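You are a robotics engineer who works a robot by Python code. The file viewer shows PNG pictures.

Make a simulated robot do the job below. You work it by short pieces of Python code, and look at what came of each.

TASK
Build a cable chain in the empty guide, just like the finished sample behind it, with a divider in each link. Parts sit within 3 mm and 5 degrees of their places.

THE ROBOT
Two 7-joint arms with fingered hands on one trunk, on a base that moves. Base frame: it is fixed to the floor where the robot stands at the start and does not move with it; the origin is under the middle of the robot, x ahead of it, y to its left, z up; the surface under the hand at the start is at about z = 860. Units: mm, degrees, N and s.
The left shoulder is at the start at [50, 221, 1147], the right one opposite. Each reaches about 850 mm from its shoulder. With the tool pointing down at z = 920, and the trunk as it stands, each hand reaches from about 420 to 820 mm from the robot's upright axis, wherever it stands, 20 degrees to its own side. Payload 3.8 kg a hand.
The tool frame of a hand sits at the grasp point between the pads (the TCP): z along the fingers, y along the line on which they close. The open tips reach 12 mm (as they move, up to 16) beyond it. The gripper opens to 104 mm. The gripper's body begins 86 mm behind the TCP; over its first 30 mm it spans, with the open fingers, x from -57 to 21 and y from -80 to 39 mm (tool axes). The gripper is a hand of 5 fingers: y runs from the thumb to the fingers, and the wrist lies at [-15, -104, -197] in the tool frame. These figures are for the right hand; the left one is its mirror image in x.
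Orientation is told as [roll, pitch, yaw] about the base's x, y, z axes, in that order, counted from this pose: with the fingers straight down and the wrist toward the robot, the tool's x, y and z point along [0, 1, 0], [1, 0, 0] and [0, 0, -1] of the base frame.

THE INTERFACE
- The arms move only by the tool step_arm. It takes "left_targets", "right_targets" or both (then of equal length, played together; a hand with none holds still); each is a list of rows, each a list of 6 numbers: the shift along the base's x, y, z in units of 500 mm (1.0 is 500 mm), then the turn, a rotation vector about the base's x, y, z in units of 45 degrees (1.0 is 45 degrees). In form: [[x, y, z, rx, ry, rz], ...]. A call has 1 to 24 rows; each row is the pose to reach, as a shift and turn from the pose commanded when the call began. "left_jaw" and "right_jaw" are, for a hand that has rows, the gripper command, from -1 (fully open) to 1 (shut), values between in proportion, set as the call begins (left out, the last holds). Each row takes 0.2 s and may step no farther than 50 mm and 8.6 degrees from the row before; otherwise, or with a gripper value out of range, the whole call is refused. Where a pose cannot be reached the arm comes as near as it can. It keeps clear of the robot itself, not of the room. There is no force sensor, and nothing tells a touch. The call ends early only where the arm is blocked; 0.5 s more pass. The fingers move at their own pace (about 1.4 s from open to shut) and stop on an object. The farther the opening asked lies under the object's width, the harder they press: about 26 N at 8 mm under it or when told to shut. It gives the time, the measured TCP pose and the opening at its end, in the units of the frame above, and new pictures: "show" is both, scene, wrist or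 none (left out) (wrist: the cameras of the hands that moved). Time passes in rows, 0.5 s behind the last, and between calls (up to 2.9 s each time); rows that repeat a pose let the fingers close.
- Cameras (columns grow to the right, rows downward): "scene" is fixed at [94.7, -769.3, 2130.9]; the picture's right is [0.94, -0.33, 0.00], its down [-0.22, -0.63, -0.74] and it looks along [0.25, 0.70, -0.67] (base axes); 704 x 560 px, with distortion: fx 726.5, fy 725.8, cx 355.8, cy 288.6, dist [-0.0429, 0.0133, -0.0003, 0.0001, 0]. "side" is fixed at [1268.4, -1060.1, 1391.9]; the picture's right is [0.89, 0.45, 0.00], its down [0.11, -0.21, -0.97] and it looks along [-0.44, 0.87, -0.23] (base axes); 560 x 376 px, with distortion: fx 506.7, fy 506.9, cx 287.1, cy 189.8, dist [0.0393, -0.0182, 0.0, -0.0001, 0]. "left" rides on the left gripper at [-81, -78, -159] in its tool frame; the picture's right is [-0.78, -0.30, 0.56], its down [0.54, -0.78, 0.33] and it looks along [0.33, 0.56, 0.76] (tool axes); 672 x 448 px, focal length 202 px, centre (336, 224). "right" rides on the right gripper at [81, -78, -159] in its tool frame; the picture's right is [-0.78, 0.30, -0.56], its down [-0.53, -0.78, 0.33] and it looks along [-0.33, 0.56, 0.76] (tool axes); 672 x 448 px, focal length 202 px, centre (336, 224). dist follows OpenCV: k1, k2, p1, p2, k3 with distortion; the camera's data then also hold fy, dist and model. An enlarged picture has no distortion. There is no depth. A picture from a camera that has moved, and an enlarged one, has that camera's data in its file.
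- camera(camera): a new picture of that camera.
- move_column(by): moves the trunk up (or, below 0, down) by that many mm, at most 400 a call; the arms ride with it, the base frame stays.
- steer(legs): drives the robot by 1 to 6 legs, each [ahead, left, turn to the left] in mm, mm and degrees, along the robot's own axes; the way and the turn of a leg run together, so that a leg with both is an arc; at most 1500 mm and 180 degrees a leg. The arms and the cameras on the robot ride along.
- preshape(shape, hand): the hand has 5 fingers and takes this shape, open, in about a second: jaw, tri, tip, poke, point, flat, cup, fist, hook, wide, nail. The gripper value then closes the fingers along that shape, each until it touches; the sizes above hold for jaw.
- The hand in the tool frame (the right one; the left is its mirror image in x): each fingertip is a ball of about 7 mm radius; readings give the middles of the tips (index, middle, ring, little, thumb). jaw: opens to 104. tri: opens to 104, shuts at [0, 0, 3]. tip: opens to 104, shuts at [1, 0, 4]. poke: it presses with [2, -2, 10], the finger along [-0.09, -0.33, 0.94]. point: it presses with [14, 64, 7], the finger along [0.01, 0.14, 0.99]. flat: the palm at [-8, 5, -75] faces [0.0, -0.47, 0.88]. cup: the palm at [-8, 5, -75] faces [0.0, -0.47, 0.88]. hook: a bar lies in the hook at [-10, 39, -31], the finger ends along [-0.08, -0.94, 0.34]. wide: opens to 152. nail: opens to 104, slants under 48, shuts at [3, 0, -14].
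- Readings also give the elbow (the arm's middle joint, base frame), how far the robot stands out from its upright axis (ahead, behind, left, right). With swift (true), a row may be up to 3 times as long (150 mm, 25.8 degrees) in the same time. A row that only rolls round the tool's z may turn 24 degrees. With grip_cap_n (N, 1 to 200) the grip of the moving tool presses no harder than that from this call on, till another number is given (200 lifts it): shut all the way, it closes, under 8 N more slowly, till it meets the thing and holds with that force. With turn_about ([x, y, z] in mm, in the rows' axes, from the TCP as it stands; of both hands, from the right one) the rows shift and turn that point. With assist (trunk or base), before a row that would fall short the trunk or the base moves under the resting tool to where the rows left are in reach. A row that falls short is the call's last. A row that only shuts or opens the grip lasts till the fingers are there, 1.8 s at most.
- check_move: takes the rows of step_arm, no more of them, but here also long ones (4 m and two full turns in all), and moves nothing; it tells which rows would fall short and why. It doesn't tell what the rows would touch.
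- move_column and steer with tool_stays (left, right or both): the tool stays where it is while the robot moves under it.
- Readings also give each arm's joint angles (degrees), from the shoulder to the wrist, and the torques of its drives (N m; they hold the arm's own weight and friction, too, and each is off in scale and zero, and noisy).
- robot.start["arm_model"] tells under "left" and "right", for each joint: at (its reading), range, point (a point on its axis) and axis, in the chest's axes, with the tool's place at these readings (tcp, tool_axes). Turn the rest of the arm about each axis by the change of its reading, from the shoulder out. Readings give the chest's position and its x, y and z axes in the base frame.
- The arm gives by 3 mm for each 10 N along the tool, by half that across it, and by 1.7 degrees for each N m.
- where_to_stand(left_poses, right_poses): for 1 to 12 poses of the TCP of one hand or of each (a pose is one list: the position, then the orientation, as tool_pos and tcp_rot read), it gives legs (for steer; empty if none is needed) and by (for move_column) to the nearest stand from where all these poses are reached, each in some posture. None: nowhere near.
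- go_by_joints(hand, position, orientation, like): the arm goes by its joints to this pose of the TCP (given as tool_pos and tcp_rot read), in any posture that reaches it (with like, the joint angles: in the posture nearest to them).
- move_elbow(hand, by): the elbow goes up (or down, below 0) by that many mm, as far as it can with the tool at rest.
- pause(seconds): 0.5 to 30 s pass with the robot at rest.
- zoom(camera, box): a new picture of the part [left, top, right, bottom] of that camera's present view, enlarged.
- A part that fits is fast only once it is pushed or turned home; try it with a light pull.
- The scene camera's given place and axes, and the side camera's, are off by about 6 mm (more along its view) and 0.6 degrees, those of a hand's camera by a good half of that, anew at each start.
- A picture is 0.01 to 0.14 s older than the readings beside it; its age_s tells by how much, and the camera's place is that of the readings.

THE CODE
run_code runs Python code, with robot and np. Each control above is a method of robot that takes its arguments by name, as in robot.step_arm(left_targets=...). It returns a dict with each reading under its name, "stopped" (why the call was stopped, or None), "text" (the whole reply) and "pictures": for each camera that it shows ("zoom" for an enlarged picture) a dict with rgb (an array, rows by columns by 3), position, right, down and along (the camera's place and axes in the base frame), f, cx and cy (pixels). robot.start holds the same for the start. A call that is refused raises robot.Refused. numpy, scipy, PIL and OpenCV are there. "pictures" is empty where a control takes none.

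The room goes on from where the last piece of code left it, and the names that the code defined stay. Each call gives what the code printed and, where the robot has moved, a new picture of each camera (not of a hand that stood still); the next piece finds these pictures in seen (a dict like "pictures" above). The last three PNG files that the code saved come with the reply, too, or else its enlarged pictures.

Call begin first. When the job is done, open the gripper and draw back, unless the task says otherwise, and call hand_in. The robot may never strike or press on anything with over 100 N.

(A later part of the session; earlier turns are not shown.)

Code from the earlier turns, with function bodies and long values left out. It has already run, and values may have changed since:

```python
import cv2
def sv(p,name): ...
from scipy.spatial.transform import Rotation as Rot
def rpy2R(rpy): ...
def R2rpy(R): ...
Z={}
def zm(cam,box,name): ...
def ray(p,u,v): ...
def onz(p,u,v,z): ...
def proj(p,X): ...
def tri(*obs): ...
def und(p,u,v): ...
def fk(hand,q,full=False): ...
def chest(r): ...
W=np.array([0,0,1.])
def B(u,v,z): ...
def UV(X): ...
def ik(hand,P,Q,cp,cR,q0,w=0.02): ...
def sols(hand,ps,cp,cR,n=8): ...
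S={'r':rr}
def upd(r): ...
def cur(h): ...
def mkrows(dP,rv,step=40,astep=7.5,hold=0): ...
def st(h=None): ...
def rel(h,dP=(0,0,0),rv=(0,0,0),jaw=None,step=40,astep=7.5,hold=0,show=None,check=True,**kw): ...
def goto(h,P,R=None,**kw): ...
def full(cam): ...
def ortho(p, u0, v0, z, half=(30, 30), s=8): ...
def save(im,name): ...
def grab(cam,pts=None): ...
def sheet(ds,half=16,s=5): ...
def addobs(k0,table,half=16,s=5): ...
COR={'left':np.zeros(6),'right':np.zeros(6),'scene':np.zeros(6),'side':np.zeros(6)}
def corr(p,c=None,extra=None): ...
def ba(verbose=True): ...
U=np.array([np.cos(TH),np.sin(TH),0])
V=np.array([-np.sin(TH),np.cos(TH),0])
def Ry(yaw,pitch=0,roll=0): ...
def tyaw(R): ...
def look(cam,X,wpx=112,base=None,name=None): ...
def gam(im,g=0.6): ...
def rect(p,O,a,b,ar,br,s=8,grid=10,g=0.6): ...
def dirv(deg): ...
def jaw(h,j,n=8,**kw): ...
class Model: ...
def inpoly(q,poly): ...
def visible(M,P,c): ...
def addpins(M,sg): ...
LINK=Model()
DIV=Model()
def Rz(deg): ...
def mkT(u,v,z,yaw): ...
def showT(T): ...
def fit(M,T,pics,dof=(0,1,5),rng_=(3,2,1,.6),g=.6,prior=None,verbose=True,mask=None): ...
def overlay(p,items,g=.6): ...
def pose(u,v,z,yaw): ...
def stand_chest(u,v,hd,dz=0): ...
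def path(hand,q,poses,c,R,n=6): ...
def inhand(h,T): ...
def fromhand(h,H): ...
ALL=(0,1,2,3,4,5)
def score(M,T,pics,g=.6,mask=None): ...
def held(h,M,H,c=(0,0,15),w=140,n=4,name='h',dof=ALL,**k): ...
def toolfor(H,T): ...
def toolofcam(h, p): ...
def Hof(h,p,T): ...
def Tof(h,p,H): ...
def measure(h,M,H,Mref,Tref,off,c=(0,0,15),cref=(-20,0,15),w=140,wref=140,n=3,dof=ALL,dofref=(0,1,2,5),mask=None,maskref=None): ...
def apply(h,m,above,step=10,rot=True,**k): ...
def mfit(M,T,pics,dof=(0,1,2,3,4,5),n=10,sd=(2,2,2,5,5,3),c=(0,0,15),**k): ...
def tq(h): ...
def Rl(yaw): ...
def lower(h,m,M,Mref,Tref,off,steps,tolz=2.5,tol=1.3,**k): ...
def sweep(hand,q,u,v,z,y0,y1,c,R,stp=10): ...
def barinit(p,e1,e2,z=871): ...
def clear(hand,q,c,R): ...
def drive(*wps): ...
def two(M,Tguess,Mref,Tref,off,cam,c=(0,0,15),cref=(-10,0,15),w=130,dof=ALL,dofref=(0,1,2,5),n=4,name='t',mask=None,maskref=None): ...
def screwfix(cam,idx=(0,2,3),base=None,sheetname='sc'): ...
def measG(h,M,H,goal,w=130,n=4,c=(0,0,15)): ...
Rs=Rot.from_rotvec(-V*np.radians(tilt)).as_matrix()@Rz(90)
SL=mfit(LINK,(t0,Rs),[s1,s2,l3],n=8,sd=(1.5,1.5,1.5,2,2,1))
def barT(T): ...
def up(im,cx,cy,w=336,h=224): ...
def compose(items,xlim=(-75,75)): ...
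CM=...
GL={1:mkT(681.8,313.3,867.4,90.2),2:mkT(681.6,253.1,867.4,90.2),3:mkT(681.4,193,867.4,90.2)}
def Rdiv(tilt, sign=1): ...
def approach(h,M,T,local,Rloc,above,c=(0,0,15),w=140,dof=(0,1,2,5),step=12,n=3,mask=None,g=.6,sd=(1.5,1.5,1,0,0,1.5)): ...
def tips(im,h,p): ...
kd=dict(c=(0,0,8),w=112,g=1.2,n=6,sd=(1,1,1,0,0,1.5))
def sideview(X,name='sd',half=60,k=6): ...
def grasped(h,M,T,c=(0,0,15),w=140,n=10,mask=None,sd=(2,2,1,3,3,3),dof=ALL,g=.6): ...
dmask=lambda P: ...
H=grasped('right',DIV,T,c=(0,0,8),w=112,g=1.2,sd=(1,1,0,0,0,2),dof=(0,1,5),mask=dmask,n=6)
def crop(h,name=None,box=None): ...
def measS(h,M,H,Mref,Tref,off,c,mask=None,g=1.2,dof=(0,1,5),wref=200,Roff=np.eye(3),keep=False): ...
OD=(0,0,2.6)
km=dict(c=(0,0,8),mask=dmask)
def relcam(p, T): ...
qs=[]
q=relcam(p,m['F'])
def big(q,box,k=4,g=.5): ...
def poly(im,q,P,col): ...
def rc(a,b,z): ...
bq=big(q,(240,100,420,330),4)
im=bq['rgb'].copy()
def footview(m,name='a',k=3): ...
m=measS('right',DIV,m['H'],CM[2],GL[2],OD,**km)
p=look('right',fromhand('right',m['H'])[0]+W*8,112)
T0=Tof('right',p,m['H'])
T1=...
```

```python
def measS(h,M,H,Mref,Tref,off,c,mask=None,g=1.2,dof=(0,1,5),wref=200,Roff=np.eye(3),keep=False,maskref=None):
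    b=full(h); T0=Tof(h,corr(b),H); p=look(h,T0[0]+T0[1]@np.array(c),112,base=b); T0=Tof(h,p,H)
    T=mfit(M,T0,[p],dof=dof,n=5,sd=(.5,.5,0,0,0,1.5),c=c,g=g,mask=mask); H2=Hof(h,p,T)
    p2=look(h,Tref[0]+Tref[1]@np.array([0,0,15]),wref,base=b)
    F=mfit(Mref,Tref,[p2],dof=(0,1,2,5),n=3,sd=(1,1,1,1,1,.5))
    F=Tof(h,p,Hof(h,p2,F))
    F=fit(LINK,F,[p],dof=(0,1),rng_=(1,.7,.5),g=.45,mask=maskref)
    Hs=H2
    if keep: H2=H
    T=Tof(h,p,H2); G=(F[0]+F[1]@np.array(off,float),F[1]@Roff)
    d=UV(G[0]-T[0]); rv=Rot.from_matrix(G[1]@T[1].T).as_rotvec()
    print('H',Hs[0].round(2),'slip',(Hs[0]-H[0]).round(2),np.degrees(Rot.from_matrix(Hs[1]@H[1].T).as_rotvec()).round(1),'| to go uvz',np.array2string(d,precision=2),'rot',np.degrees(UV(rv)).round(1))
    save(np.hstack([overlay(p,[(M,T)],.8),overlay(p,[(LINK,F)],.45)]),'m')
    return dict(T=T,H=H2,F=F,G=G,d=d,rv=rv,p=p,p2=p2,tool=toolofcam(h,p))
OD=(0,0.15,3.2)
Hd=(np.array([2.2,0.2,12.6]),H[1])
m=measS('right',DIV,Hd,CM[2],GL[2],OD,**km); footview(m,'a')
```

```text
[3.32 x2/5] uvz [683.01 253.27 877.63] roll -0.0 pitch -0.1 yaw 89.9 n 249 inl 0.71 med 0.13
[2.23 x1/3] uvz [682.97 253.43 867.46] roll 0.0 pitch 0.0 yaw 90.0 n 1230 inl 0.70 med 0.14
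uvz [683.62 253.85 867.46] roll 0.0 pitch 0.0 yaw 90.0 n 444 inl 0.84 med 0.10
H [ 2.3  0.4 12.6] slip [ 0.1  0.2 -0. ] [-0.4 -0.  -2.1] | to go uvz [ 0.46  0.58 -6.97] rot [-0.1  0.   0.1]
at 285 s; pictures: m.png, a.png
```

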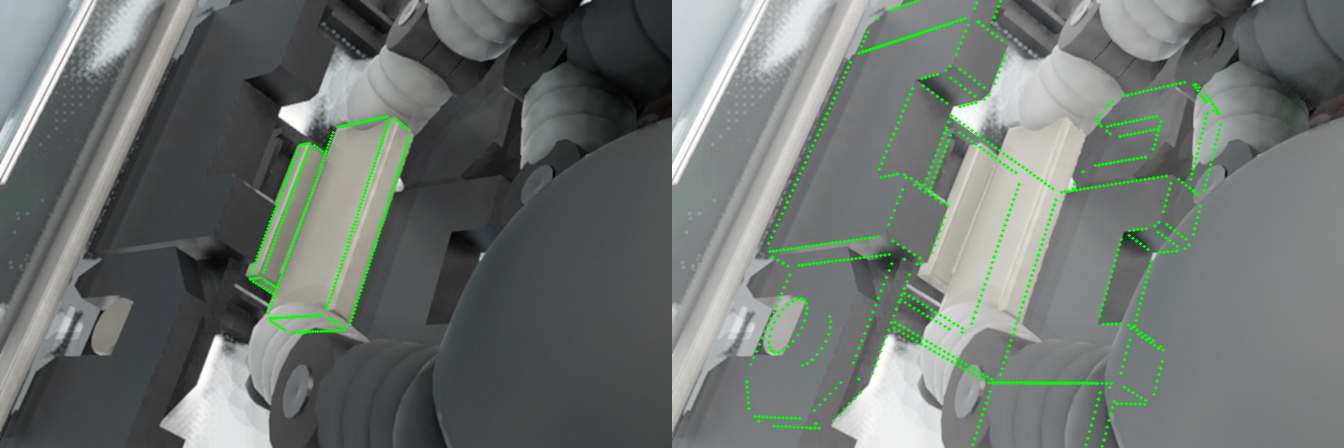

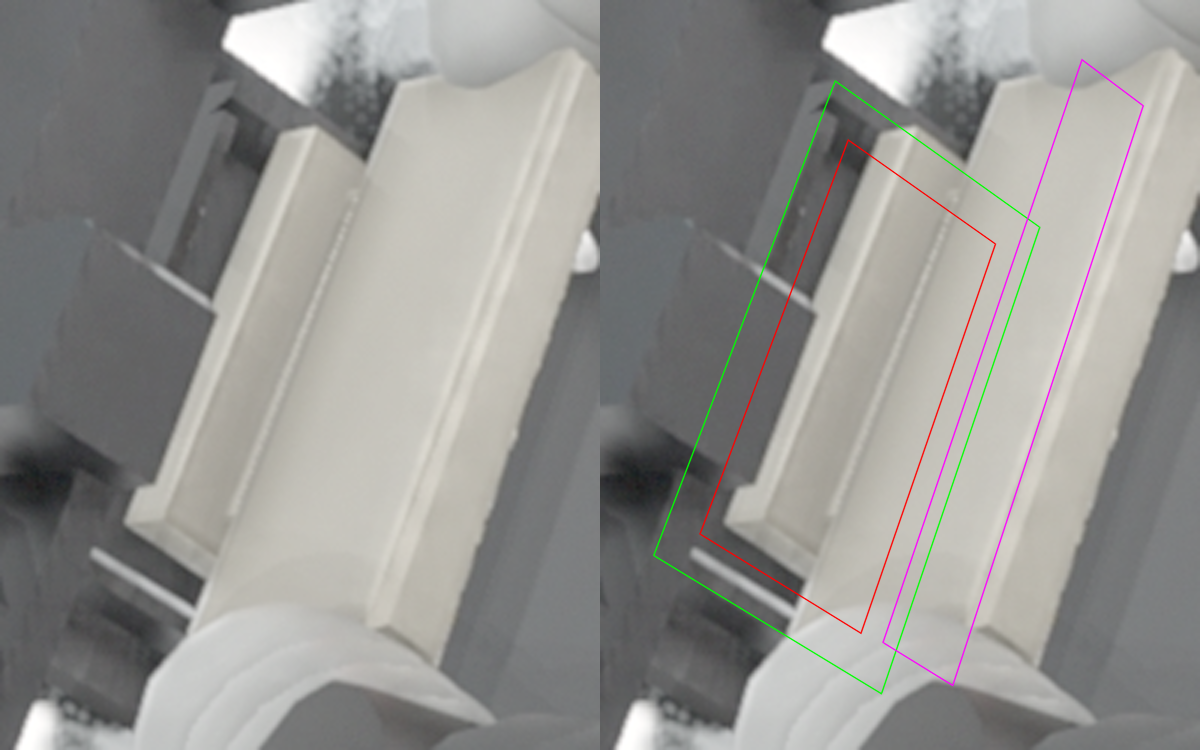

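```python
def dither(h,rad=1.3,dz=0,n=8,turns=2,yaw=1.0):
    rows=[]
    N=n*turns
    for i in range(1,N+1):
        a=2*np.pi*i/n; d=(U*np.cos(a)+V*np.sin(a))*rad+W*dz*i/N
        rows.append(list(d/500)+[0,0,yaw*np.sin(a*.5)/45])
    rows+=[list(W*dz/500)+[0,0,0]]*2
    return upd(robot.step_arm(**{h+'_targets':rows}))
rel('right',V*0.6+U*0.0-W*4.5,step=1.5,hold=1)
m=measS('right',DIV,Hd,CM[2],GL[2],OD,**km); print(tq('right')); footview(m,'a')
dither('right',1.3,-2.5)
m=measS('right',DIV,Hd,CM[2],GL[2],OD,**km); print(tq('right')); footview(m,'b')
```

```text
[2.61 x4/5] uvz [684.   253.03 873.46] roll -0.1 pitch -0.1 yaw 89.3 n 227 inl 0.88 med 0.11
[2.21 x3/3] uvz [682.89 253.16 867.41] roll 0.0 pitch 0.0 yaw 89.9 n 1218 inl 0.68 med 0.16
uvz [683.39 253.56 867.41] roll -0.0 pitch 0.0 yaw 89.9 n 422 inl 0.85 med 0.08
H [ 1.6 -0.1 12.7] slip [-0.6 -0.3  0.1] [-0.3 -0.  -1.5] | to go uvz [-0.76  0.53 -2.84] rot [-0.1  0.1  0.6]
[14.9 -2.  10.2 -0.3  0.1  1.   0.2]
[2.79 x5/5] uvz [682.85 253.72 871.77] roll -0.1 pitch -0.2 yaw 88.7 n 210 inl 0.81 med 0.06
[2.15 x3/3] uvz [682.01 253.54 867.52] roll 0.0 pitch 0.0 yaw 89.8 n 1221 inl 0.68 med 0.16
uvz [682.42 253.83 867.52] roll 0.0 pitch 0.0 yaw 89.8 n 422 inl 0.88 med 0.09
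H [ 1.1  0.6 12.8] slip [-1.1  0.4  0.2] [-0.2 -0.  -1.1] | to go uvz [-0.58  0.11 -1.05] rot [-0.2  0.1  1.1]
[14.5 -1.4  8.4 -0.5 -0.1  0.7  0.2]
at 290 s; pictures: scene, right, side, a.png, m.png, b.png
```

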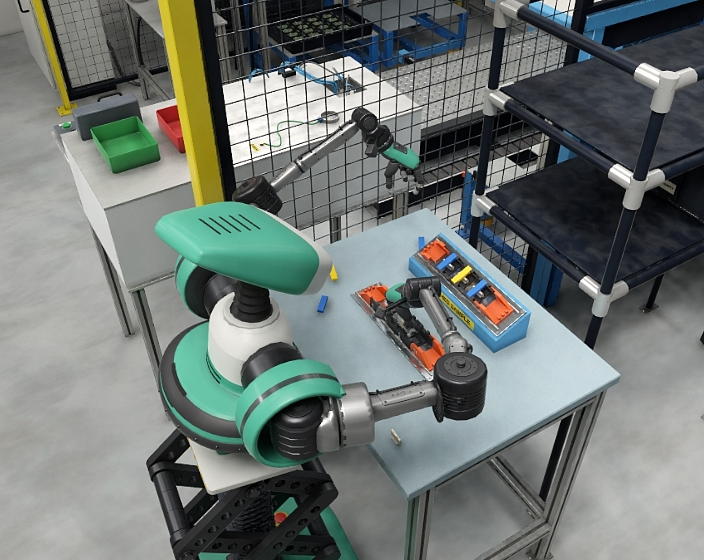

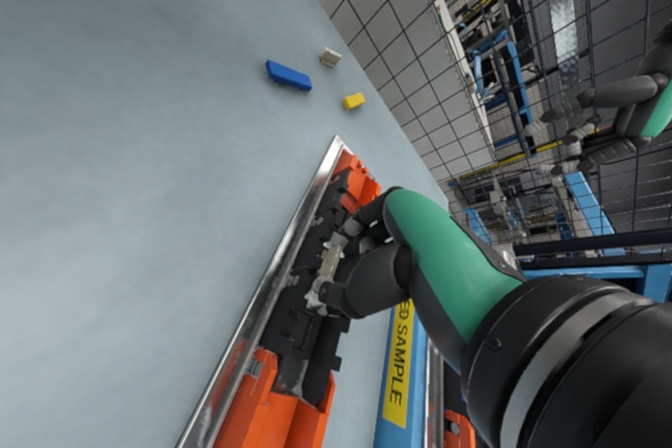

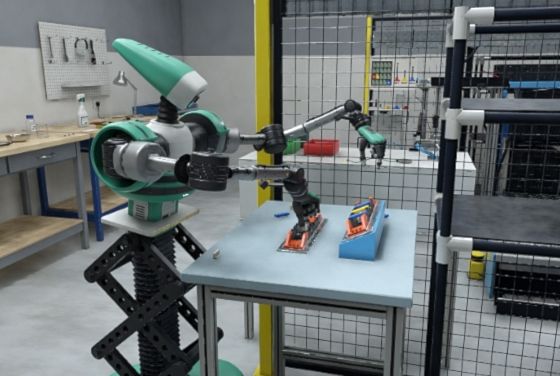

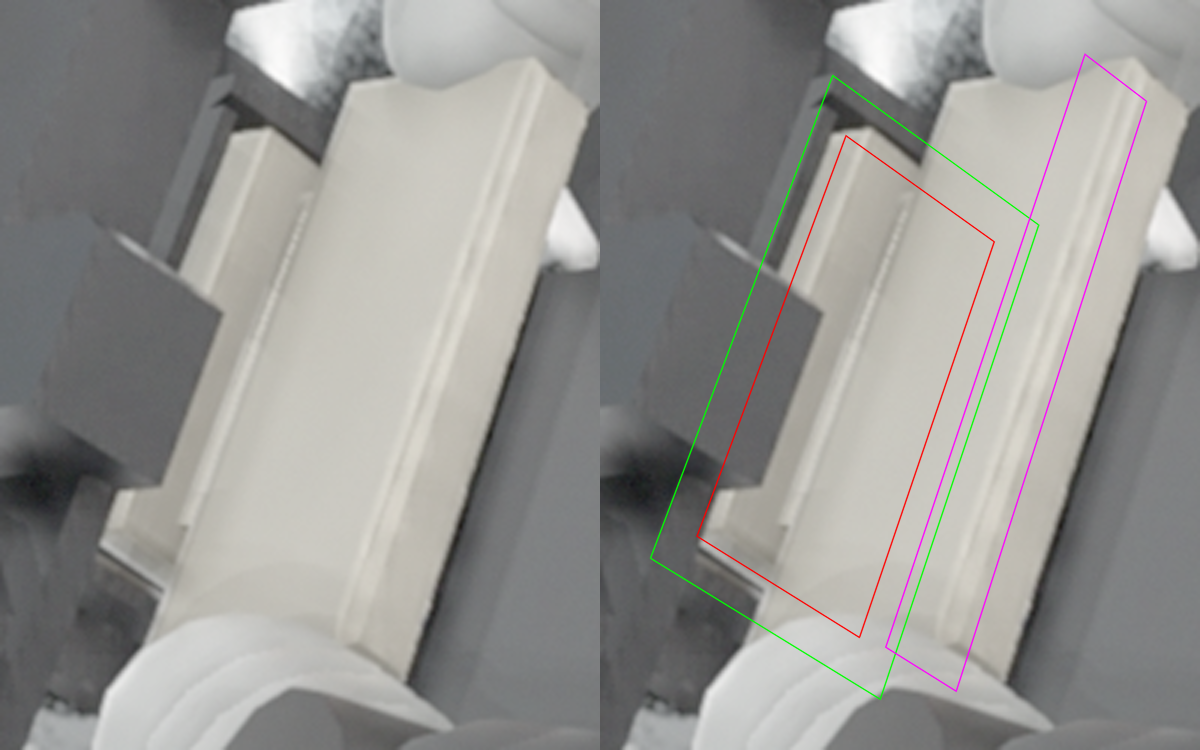

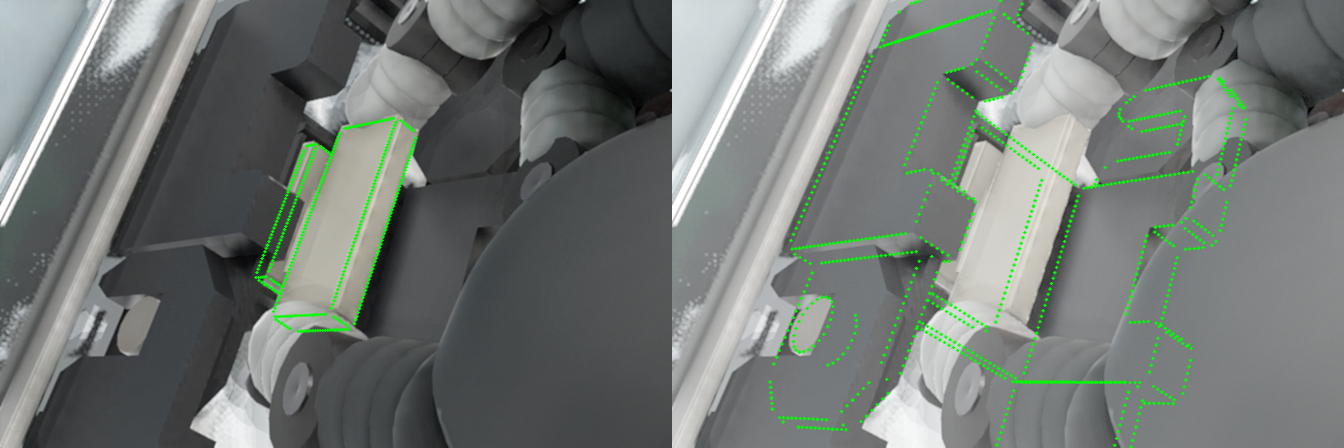

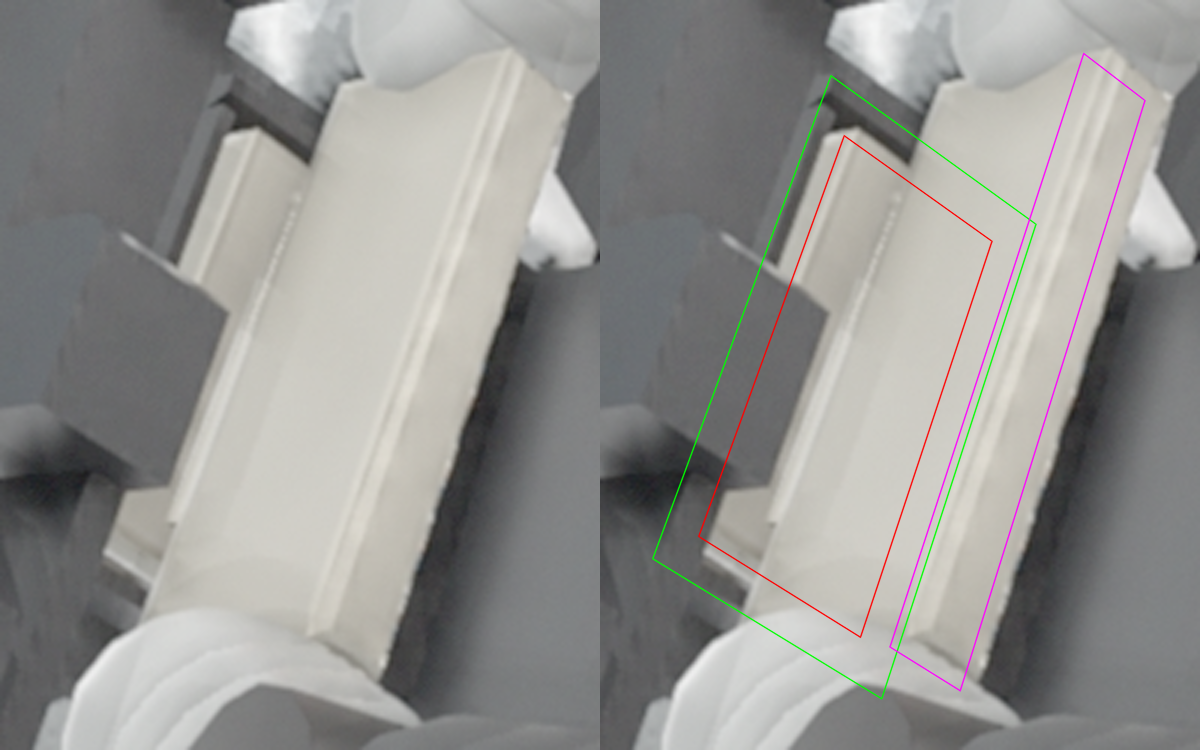

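```python
ims=[]
for q,box in ((qs[1],(255,85,355,185)),(qs[2],(320,170,440,310)),(qs[2],(490,30,610,170))):
    k=5; bq=big(q,box,k,.6); im=bq['rgb'].copy()
    ox=-60 if box[0]==490 else 0
    sh=lambda P:[(a+ox,b,c) for a,b,c in P]
    poly(im,bq,sh(rc(14.4,8.4,6.3)),(0,255,0)); poly(im,bq,sh(rc(12,6,6)),(255,0,0)); poly(im,bq,sh(rc(17,2.5,19.8)),(255,0,255))
    ims.append(cv2.resize(np.vstack([bq['rgb'],im]),(500,int(1000*(box[3]-box[1])/(box[2]-box[0])))))
hh=max(i.shape[0] for i in ims); save(np.hstack([np.pad(i,((0,hh-i.shape[0]),(0,0),(0,0))) for i in ims]),'a')
look('left',B(860,313,940),112,name='smp3')
```

```text
at 290 s; pictures: a.png, smp3.png
```

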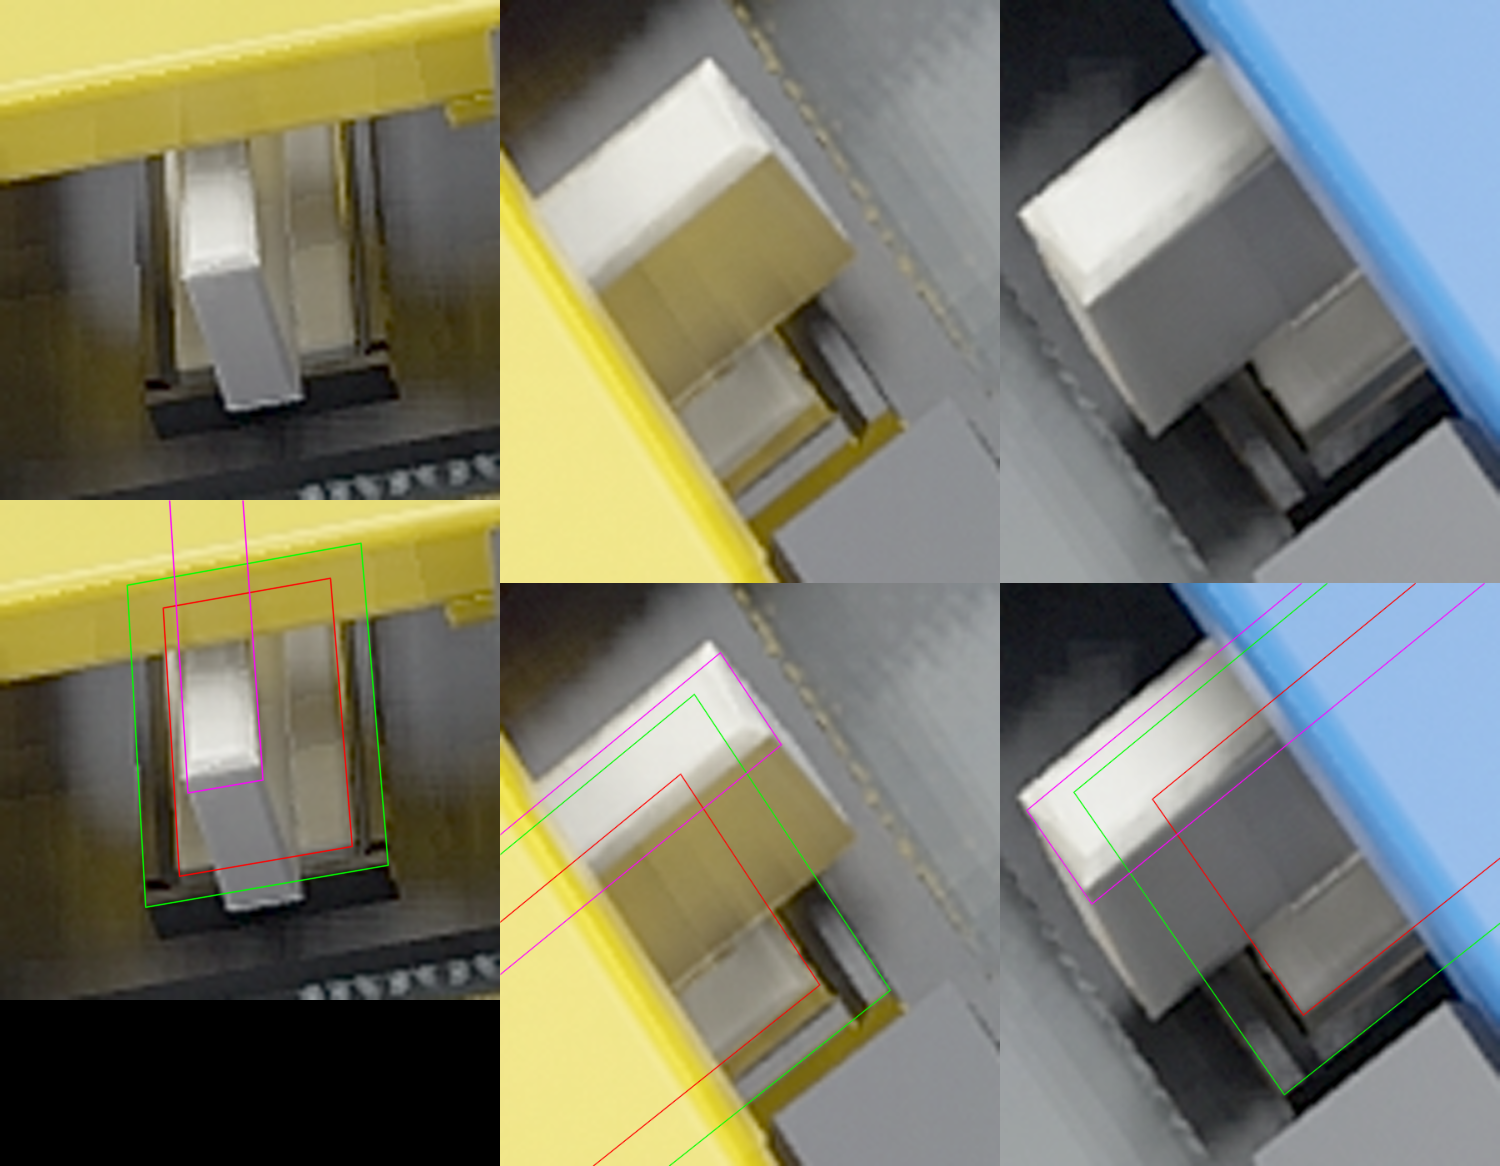

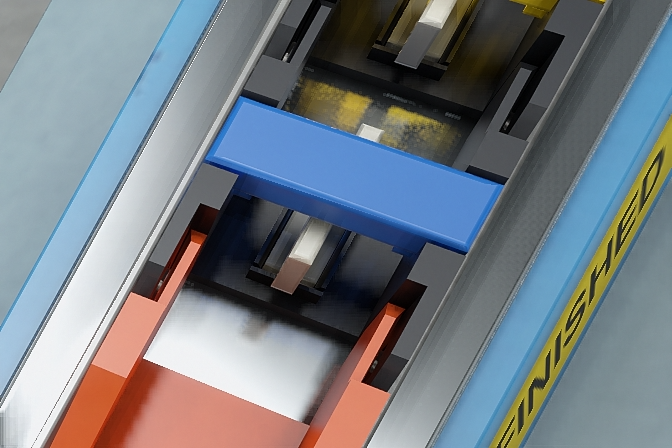

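```python
dither('right',0.8,-2.5,turns=1)
m=measS('right',DIV,Hd,CM[2],GL[2],OD,**km); print(tq('right')); footview(m,'b')
```

```text
[2.69 x5/5] uvz [683.75 254.33 869.48] roll -0.2 pitch -0.4 yaw 88.9 n 207 inl 0.80 med 0.06
[2.10 x2/3] uvz [681.81 253.58 866.43] roll 0.0 pitch 0.0 yaw 89.9 n 1204 inl 0.69 med 0.16
uvz [682.23 253.88 866.44] roll 0.0 pitch 0.0 yaw 89.9 n 426 inl 0.86 med 0.10
H [ 0.2  0.6 12.9] slip [-2.   0.4  0.3] [-0.2  0.  -1.1] | to go uvz [-1.68 -0.45  0.15] rot [-0.4  0.2  1. ]
[13.1 -1.5  7.2 -0.3  0.   0.5  0.1]
at 292 s; pictures: scene, side, m.png, b.png
```

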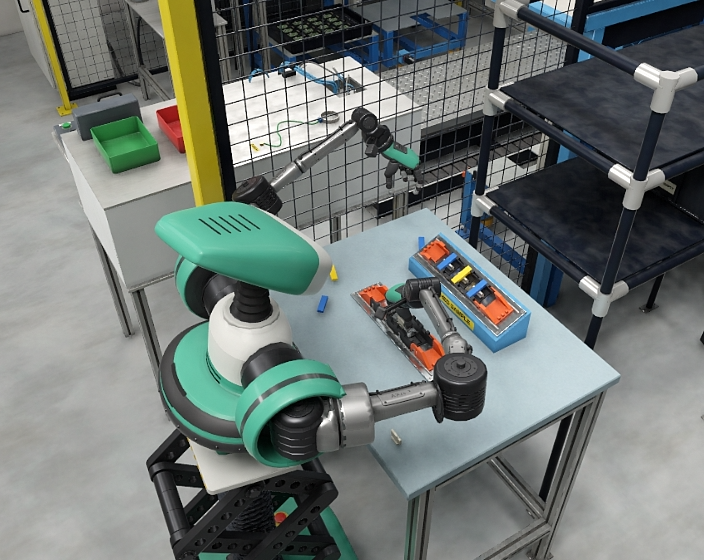

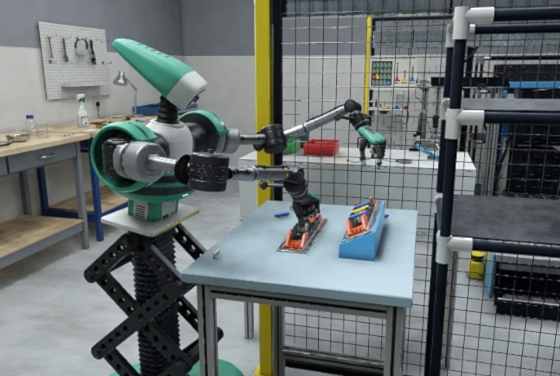

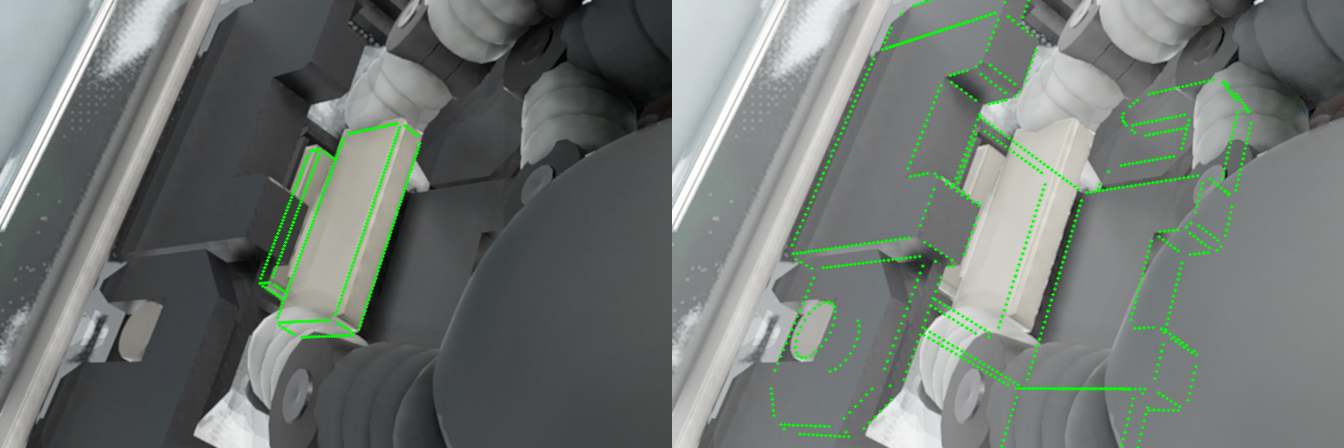

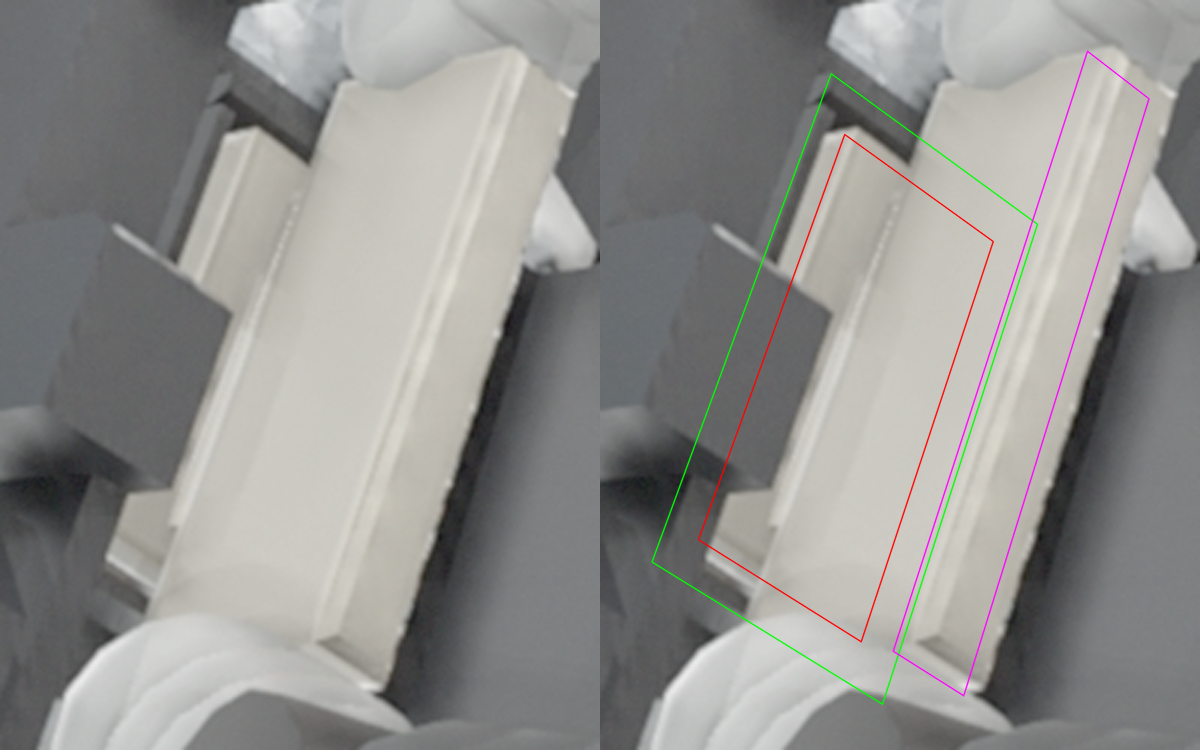

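```python
rel('right',[0,0,2.5],step=1.5)
jaw('right',0.17,4); print(S['r']['right_gripper_width'])
rel('right',[0,0,45],step=8)
def divcheck(cam,k,name='a',M=DIV,z0=3.2,g=1.2):
    b=full(cam); p2=look(cam,GL[k][0]+W*15,190,base=b); F=mfit(CM[k],GL[k],[p2],dof=(0,1,2,5),n=3,sd=(1,1,1,1,1,.5))
    p=look(cam,GL[k][0]+W*12,112,base=b); F=Tof(cam,p,Hof(cam,p2,F)); F=fit(LINK,F,[p],dof=ALL,rng_=(1,.7,.5),g=.45)
    footview(dict(p=p,F=F),name); return relcam(p,F)
qa=divcheck('right',2)
goto('right',B(740,250,990),Ry(60)); qb=divcheck('right',2,'b')
```

```text
43.5
[2.64 x3/3] uvz [682.3  255.04 867.08] roll 0.0 pitch 0.0 yaw 89.9 n 1590 inl 0.68 med 0.15
uvz [682.27 254.89 867.63] roll 0.2 pitch 0.6 yaw 89.9 n 632 inl 0.85 med 0.08
[2.85 x3/3] uvz [682.35 253.61 866.91] roll 0.0 pitch 0.0 yaw 89.9 n 1676 inl 0.59 med 0.20
uvz [682.88 253.87 866.89] roll 0.0 pitch 0.1 yaw 90.0 n 722 inl 0.94 med 0.07
at 297 s; pictures: scene, right, side, a.png, b.png
```

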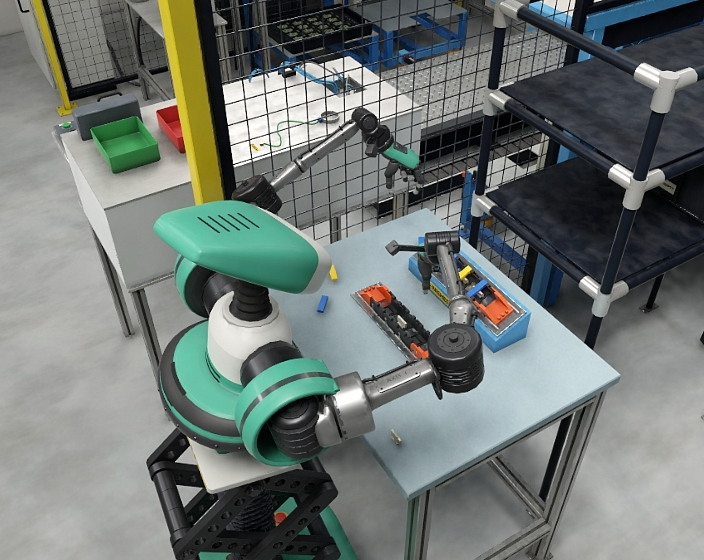

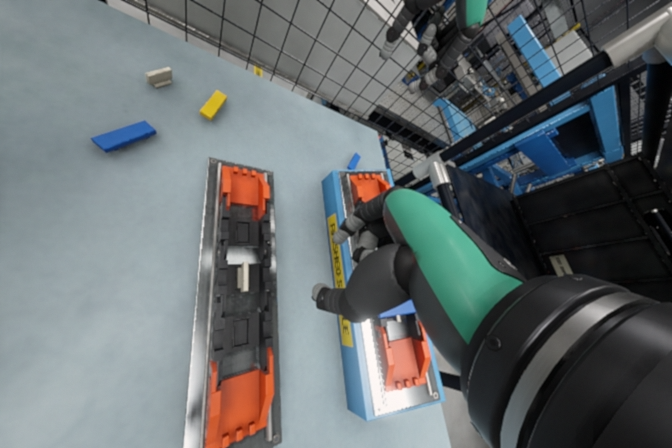

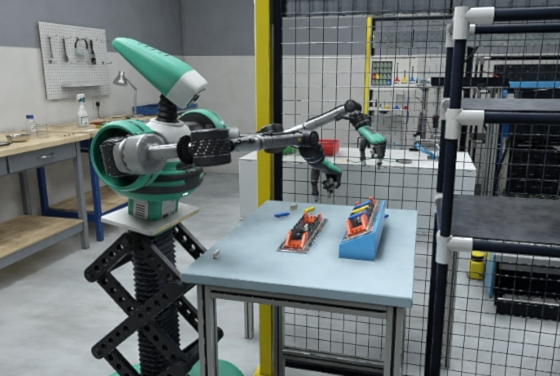

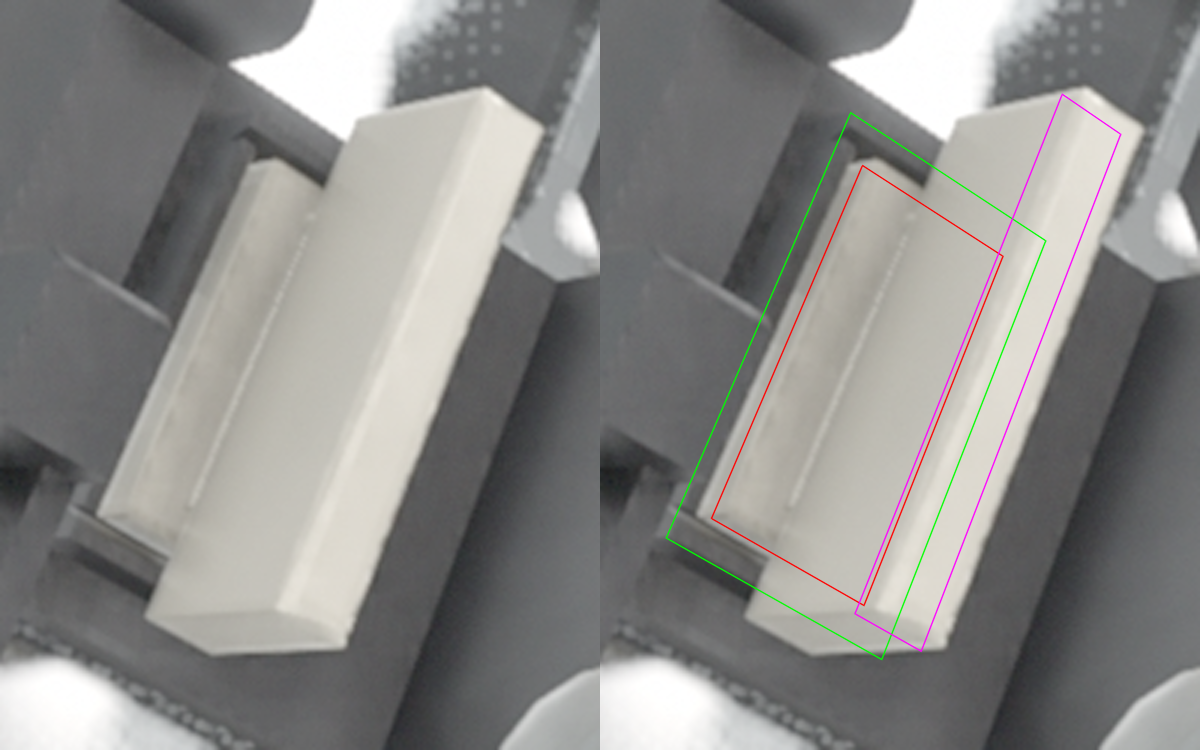

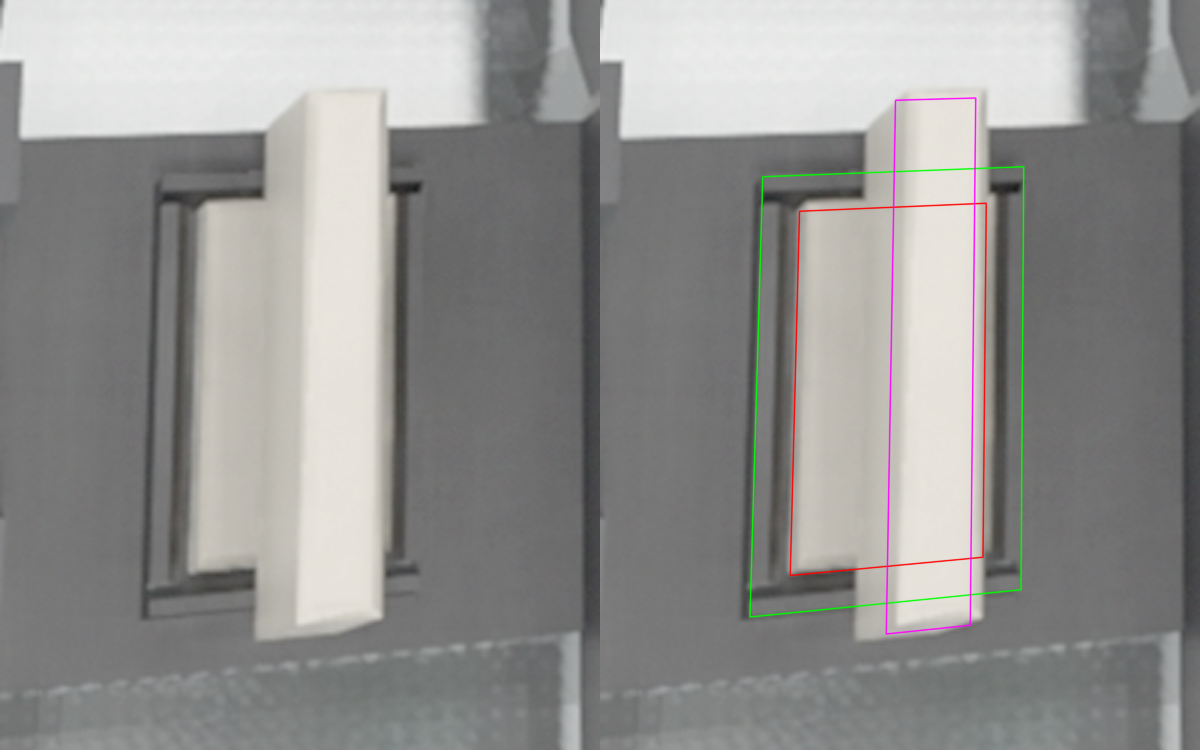

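```python
TOP=Model(); TOP.box(-17,17,-2.5,2.5,4,17); TOP.done(.5)
I0=(np.array([0,0,4.]),np.eye(3))
def loc(T): return np.array2string(T[0],precision=2)+' '+np.array2string(Rot.from_matrix(T[1]).as_euler('xyz',degrees=True),precision=1)
Ta=mfit(TOP,I0,[qa,qb],dof=(0,1,2),n=8,sd=(.5,.5,1.5,0,0,0),g=1.5); print(loc(Ta))
Fs=mfit(CM[1],(SL[0]+V*60+np.array([2,0,-3]),Rs),[Z['smp3']],n=8,sd=(2,2,2,.5,.5,.5)); q3=relcam(Z['smp3'],Fs)
Tb=mfit(TOP,I0,[qs[1],qs[2],q3],dof=(0,1,2),n=8,sd=(.5,.5,1.5,0,0,0),g=1,mask=lambda P:np.abs(P[:,0])>10); print(loc(Tb))
Tc=mfit(TOP,mkT(765.5,263,862,86.8),[Z['dB_a'],Z['dB_b']],dof=(0,1,2,5),n=4,sd=(.5,.5,.5,0,0,1),g=1.5)
save(np.vstack([np.hstack([up(overlay(q,[(TOP,Ta)]),336,224) for q in (qa,qb)]),np.hstack([up(overlay(qs[2],[(TOP,Tb)]),320,260),up(overlay(q3,[(TOP,Tb)]),320,220)])]),'a')
```

```text
[3.62 x8/8] uvz [ 0.34 -0.42  4.18] roll 0.0 pitch 0.0 yaw -11.7 n 506 inl 0.84 med 0.11
[ 0.42 -0.34  4.18] [0. 0. 0.]
[2.77 x2/8] uvz [868.63 312.21 930.12] roll -24.9 pitch -0.1 yaw 90.0 n 1443 inl 0.79 med 0.08
[3.12 x8/8] uvz [ 0.01 -0.02  4.28] roll 0.0 pitch 0.0 yaw -11.7 n 433 inl 0.83 med 0.07
[ 0.02 -0.01  4.28] [0. 0. 0.]
[3.90 x4/4] uvz [765.37 263.07 862.49] roll 0.0 pitch 0.0 yaw 86.6 n 556 inl 0.93 med 0.06
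at 297 s; pictures: a.png
```

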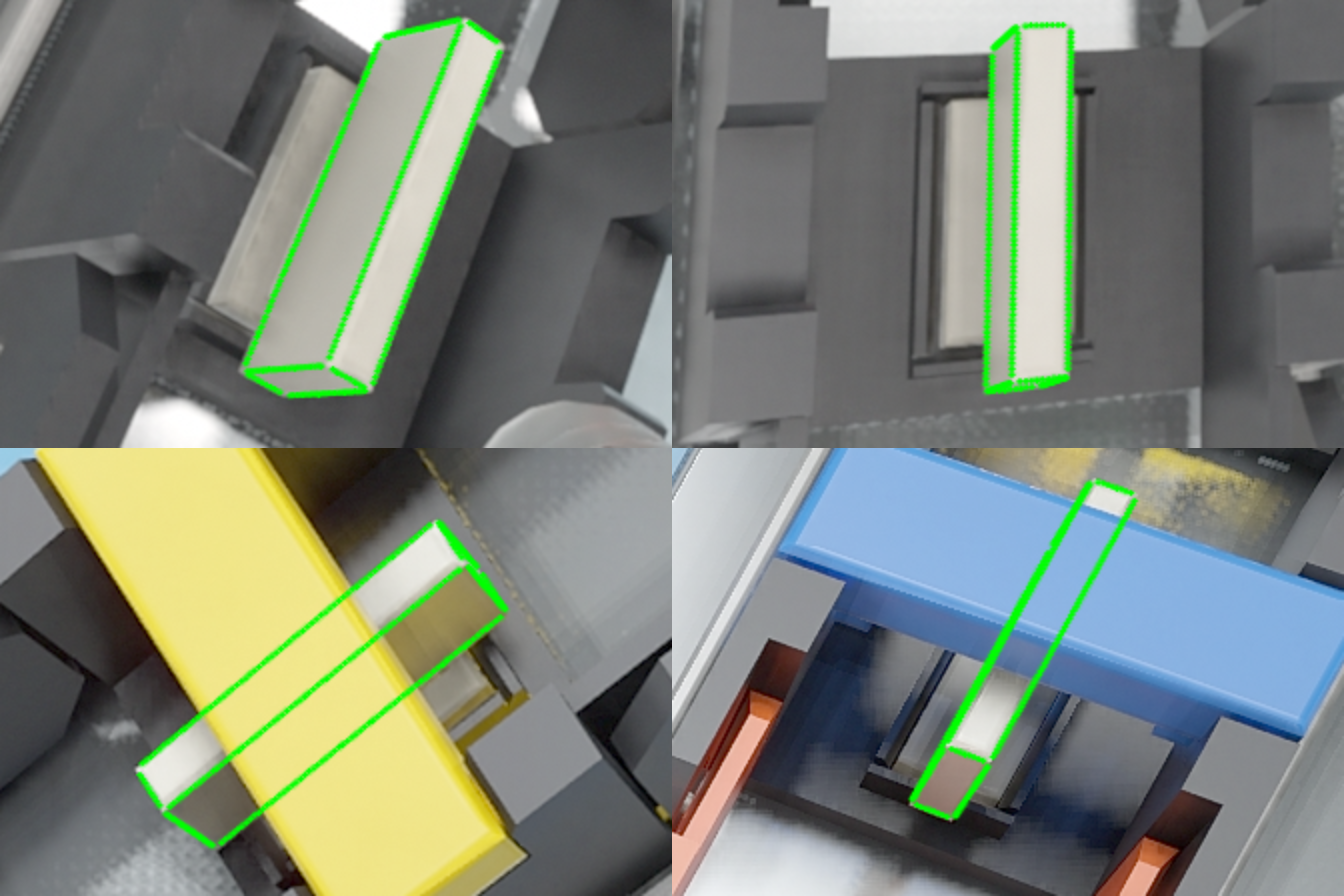

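```python
DIV=Model(); DIV.box(-17,17,-2.5,2.5,4,17); DIV.box(-12,12,-6,6,0,3); DIV.done(.6)
OD=(0,0,4.2)
goto('right',B(620,50,990),Ry(75)); st('right')
goto('right',B(520,-20,970),Ry(85)); st('right')
p=look('right',B(480,-25,870),112,name='dC')
```

```text
right uvz [621.6  48.6 990.7] rpy [-0.6 -0.1 74.5] w 43.4 q [105.  55. -92. 118. 108. -56. -21.] elb [ 403. -314. 1175.]
right uvz [519.8 -18.4 968.6] rpy [ 0.2  0.2 85.1] w 43.4 q [100.  78. -89. 136. 115. -62. -39.] elb [ 295. -361. 1154.]
at 300 s; pictures: scene, right, side, dC.png
```

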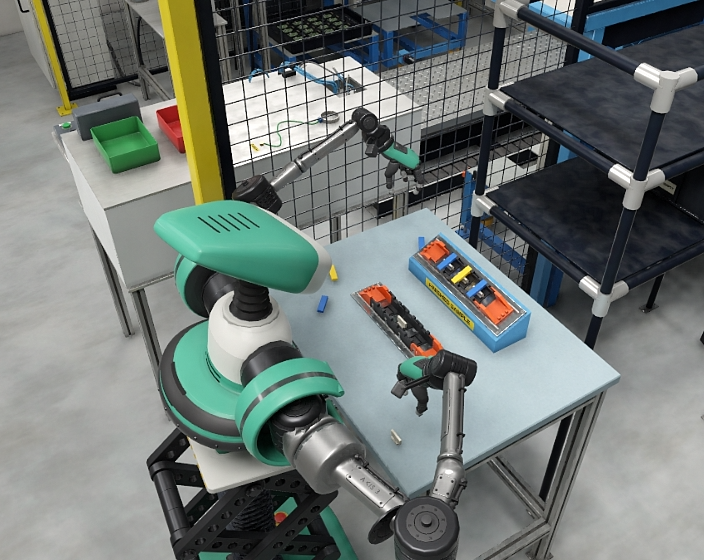

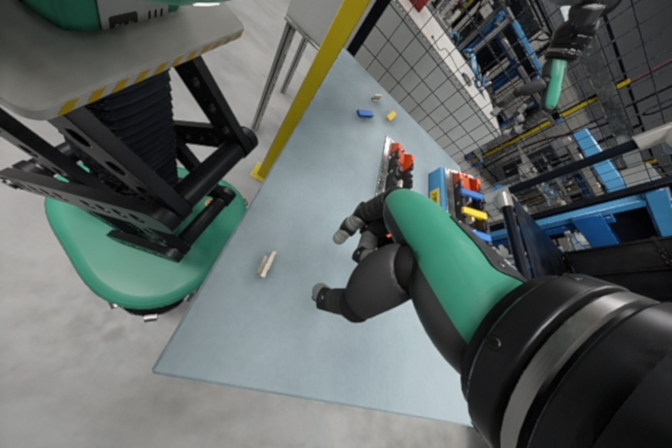

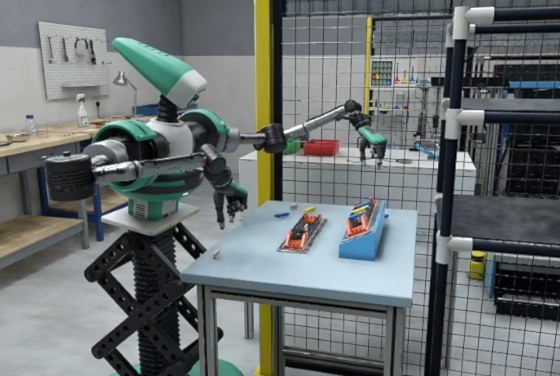

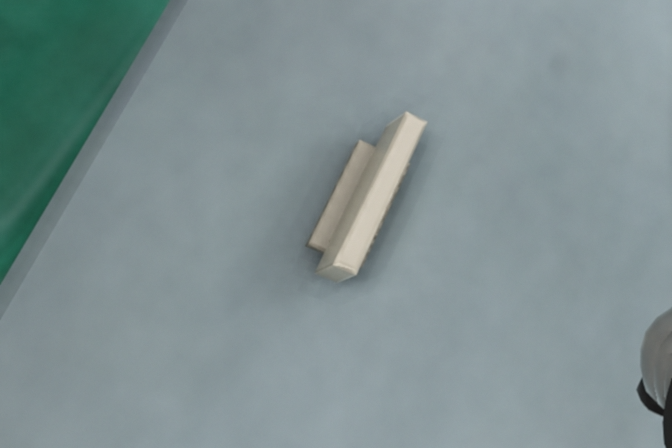

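```python
def divinit(p,e1,e2,z=879.5):
    c1=UV(onz(p,*e1,z)); c2=UV(onz(p,*e2,z)); d=c1-c2; mid=(c1+c2)/2; print(mid,np.linalg.norm(d))
    return mkT(mid[0],mid[1],862.4,np.degrees(np.arctan2(d[1],d[0])))
p=Z['dC']; DC=mfit(DIV,divinit(p,(417,117),(345,268)),[p],dof=(0,1,5),n=5,sd=(.5,.5,0,0,0,1),c=(0,0,8),g=1.2)
RL=Rdiv(0); LOC=np.array([0,-0.3,11.5])-3.5*RL[:,2]
P,R=cur('right'); tg=DC[0]+DC[1]@LOC
rv=Rot.from_matrix(DC[1]@RL@R.T).as_rotvec()
rows=mkrows(tg+W*60-P,rv); rows+=[list((tg+W*z-P)/500)+rows[-1][3:] for z in (30,0)]
print(robot.check_move(right_targets=rows)['text'])
```

```text
[483.5 -17.3 879.5] 33.45959759062544
[3.52 x5/5] uvz [483.4  -17.64 862.4 ] roll 0.0 pitch 0.0 yaw 88.9 n 340 inl 0.64 med 0.17
every row is in reach
right fingertips at the last pose, as now bent (base frame): [[472.0, 107.0, 873.0], [486.0, 77.0, 924.0], [503.0, 77.0, 933.0], [514.0, 77.0, 938.0], [482.0, 51.0, 874.0]]
at 300 s; pictures: scene, side
```

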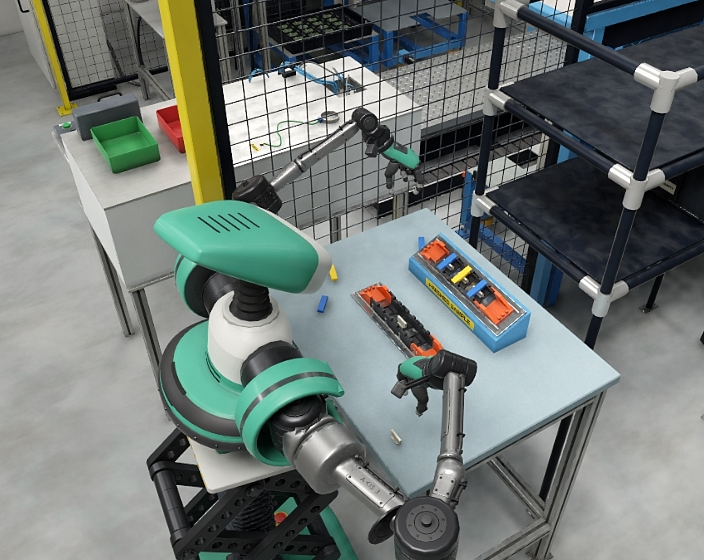

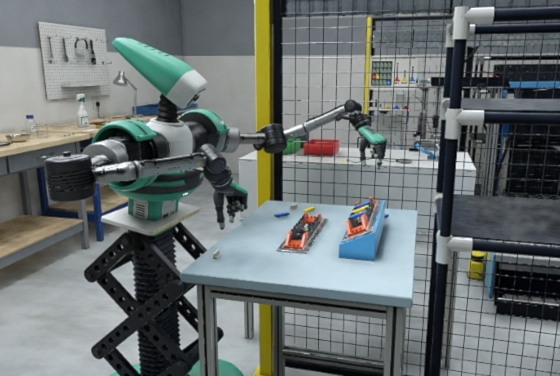

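```python
goto('right',tg+W*45,DC[1]@RL,jaw=0.08,step=20); st('right')
T=approach('right',DIV,DC,LOC,RL,20,step=8,**kd)
T=approach('right',DIV,T,LOC,RL,7,step=5,**kd)
T=approach('right',DIV,T,LOC,RL,0,step=3,**kd)
T=approach('right',DIV,T,LOC,RL,None,**kd); st('right')
COR['side']=np.zeros(6)
p=look('side',T[0]+W*10,93); save(cv2.resize(p['rgb'],None,fx=2,fy=2,interpolation=cv2.INTER_CUBIC),'sd')
```

```text
right uvz [482.5 -19.5 922.8] rpy [-0.  -0.1 89.2] w 47.5 q [ 94.  83. -93. 141. 110. -58. -45.] elb [ 274. -365. 1148.]
[3.43 x3/6] uvz [485.45 -19.15 859.19] roll 0.0 pitch 0.0 yaw 88.9 n 342 inl 0.65 med 0.13
   tool off (part frame) [-2.1  2.  47.9] [ 0.1 -0.2  0.3]
[3.36 x5/6] uvz [483.22 -17.95 861.91] roll 0.0 pitch 0.0 yaw 88.3 n 344 inl 0.68 med 0.12
   tool off (part frame) [ 1.5 -0.5 17.6] [ 0.1 -0.3  0.3]
[3.25 x4/6] uvz [482.44 -19.48 862.15] roll 0.0 pitch 0.0 yaw 88.1 n 333 inl 0.74 med 0.12
   tool off (part frame) [-0.5 -1.4  6.4] [-0.1  0.5  0.5]
[3.22 x1/6] uvz [483.92 -20.11 862.24] roll 0.0 pitch 0.0 yaw 88.9 n 349 inl 0.84 med 0.13
   tool off (part frame) [ 0.9  0.9 -0.3] [ 0.2 -0.2 -0.8]
right uvz [483.1 -18.3 877.5] rpy [ 0.2 -0.2 88.1] w 47.5 q [ 88.  82. -96. 140. 103. -52. -46.] elb [ 277. -364. 1136.]
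at 305 s; pictures: scene, right, side, ap.png, sd.png
```

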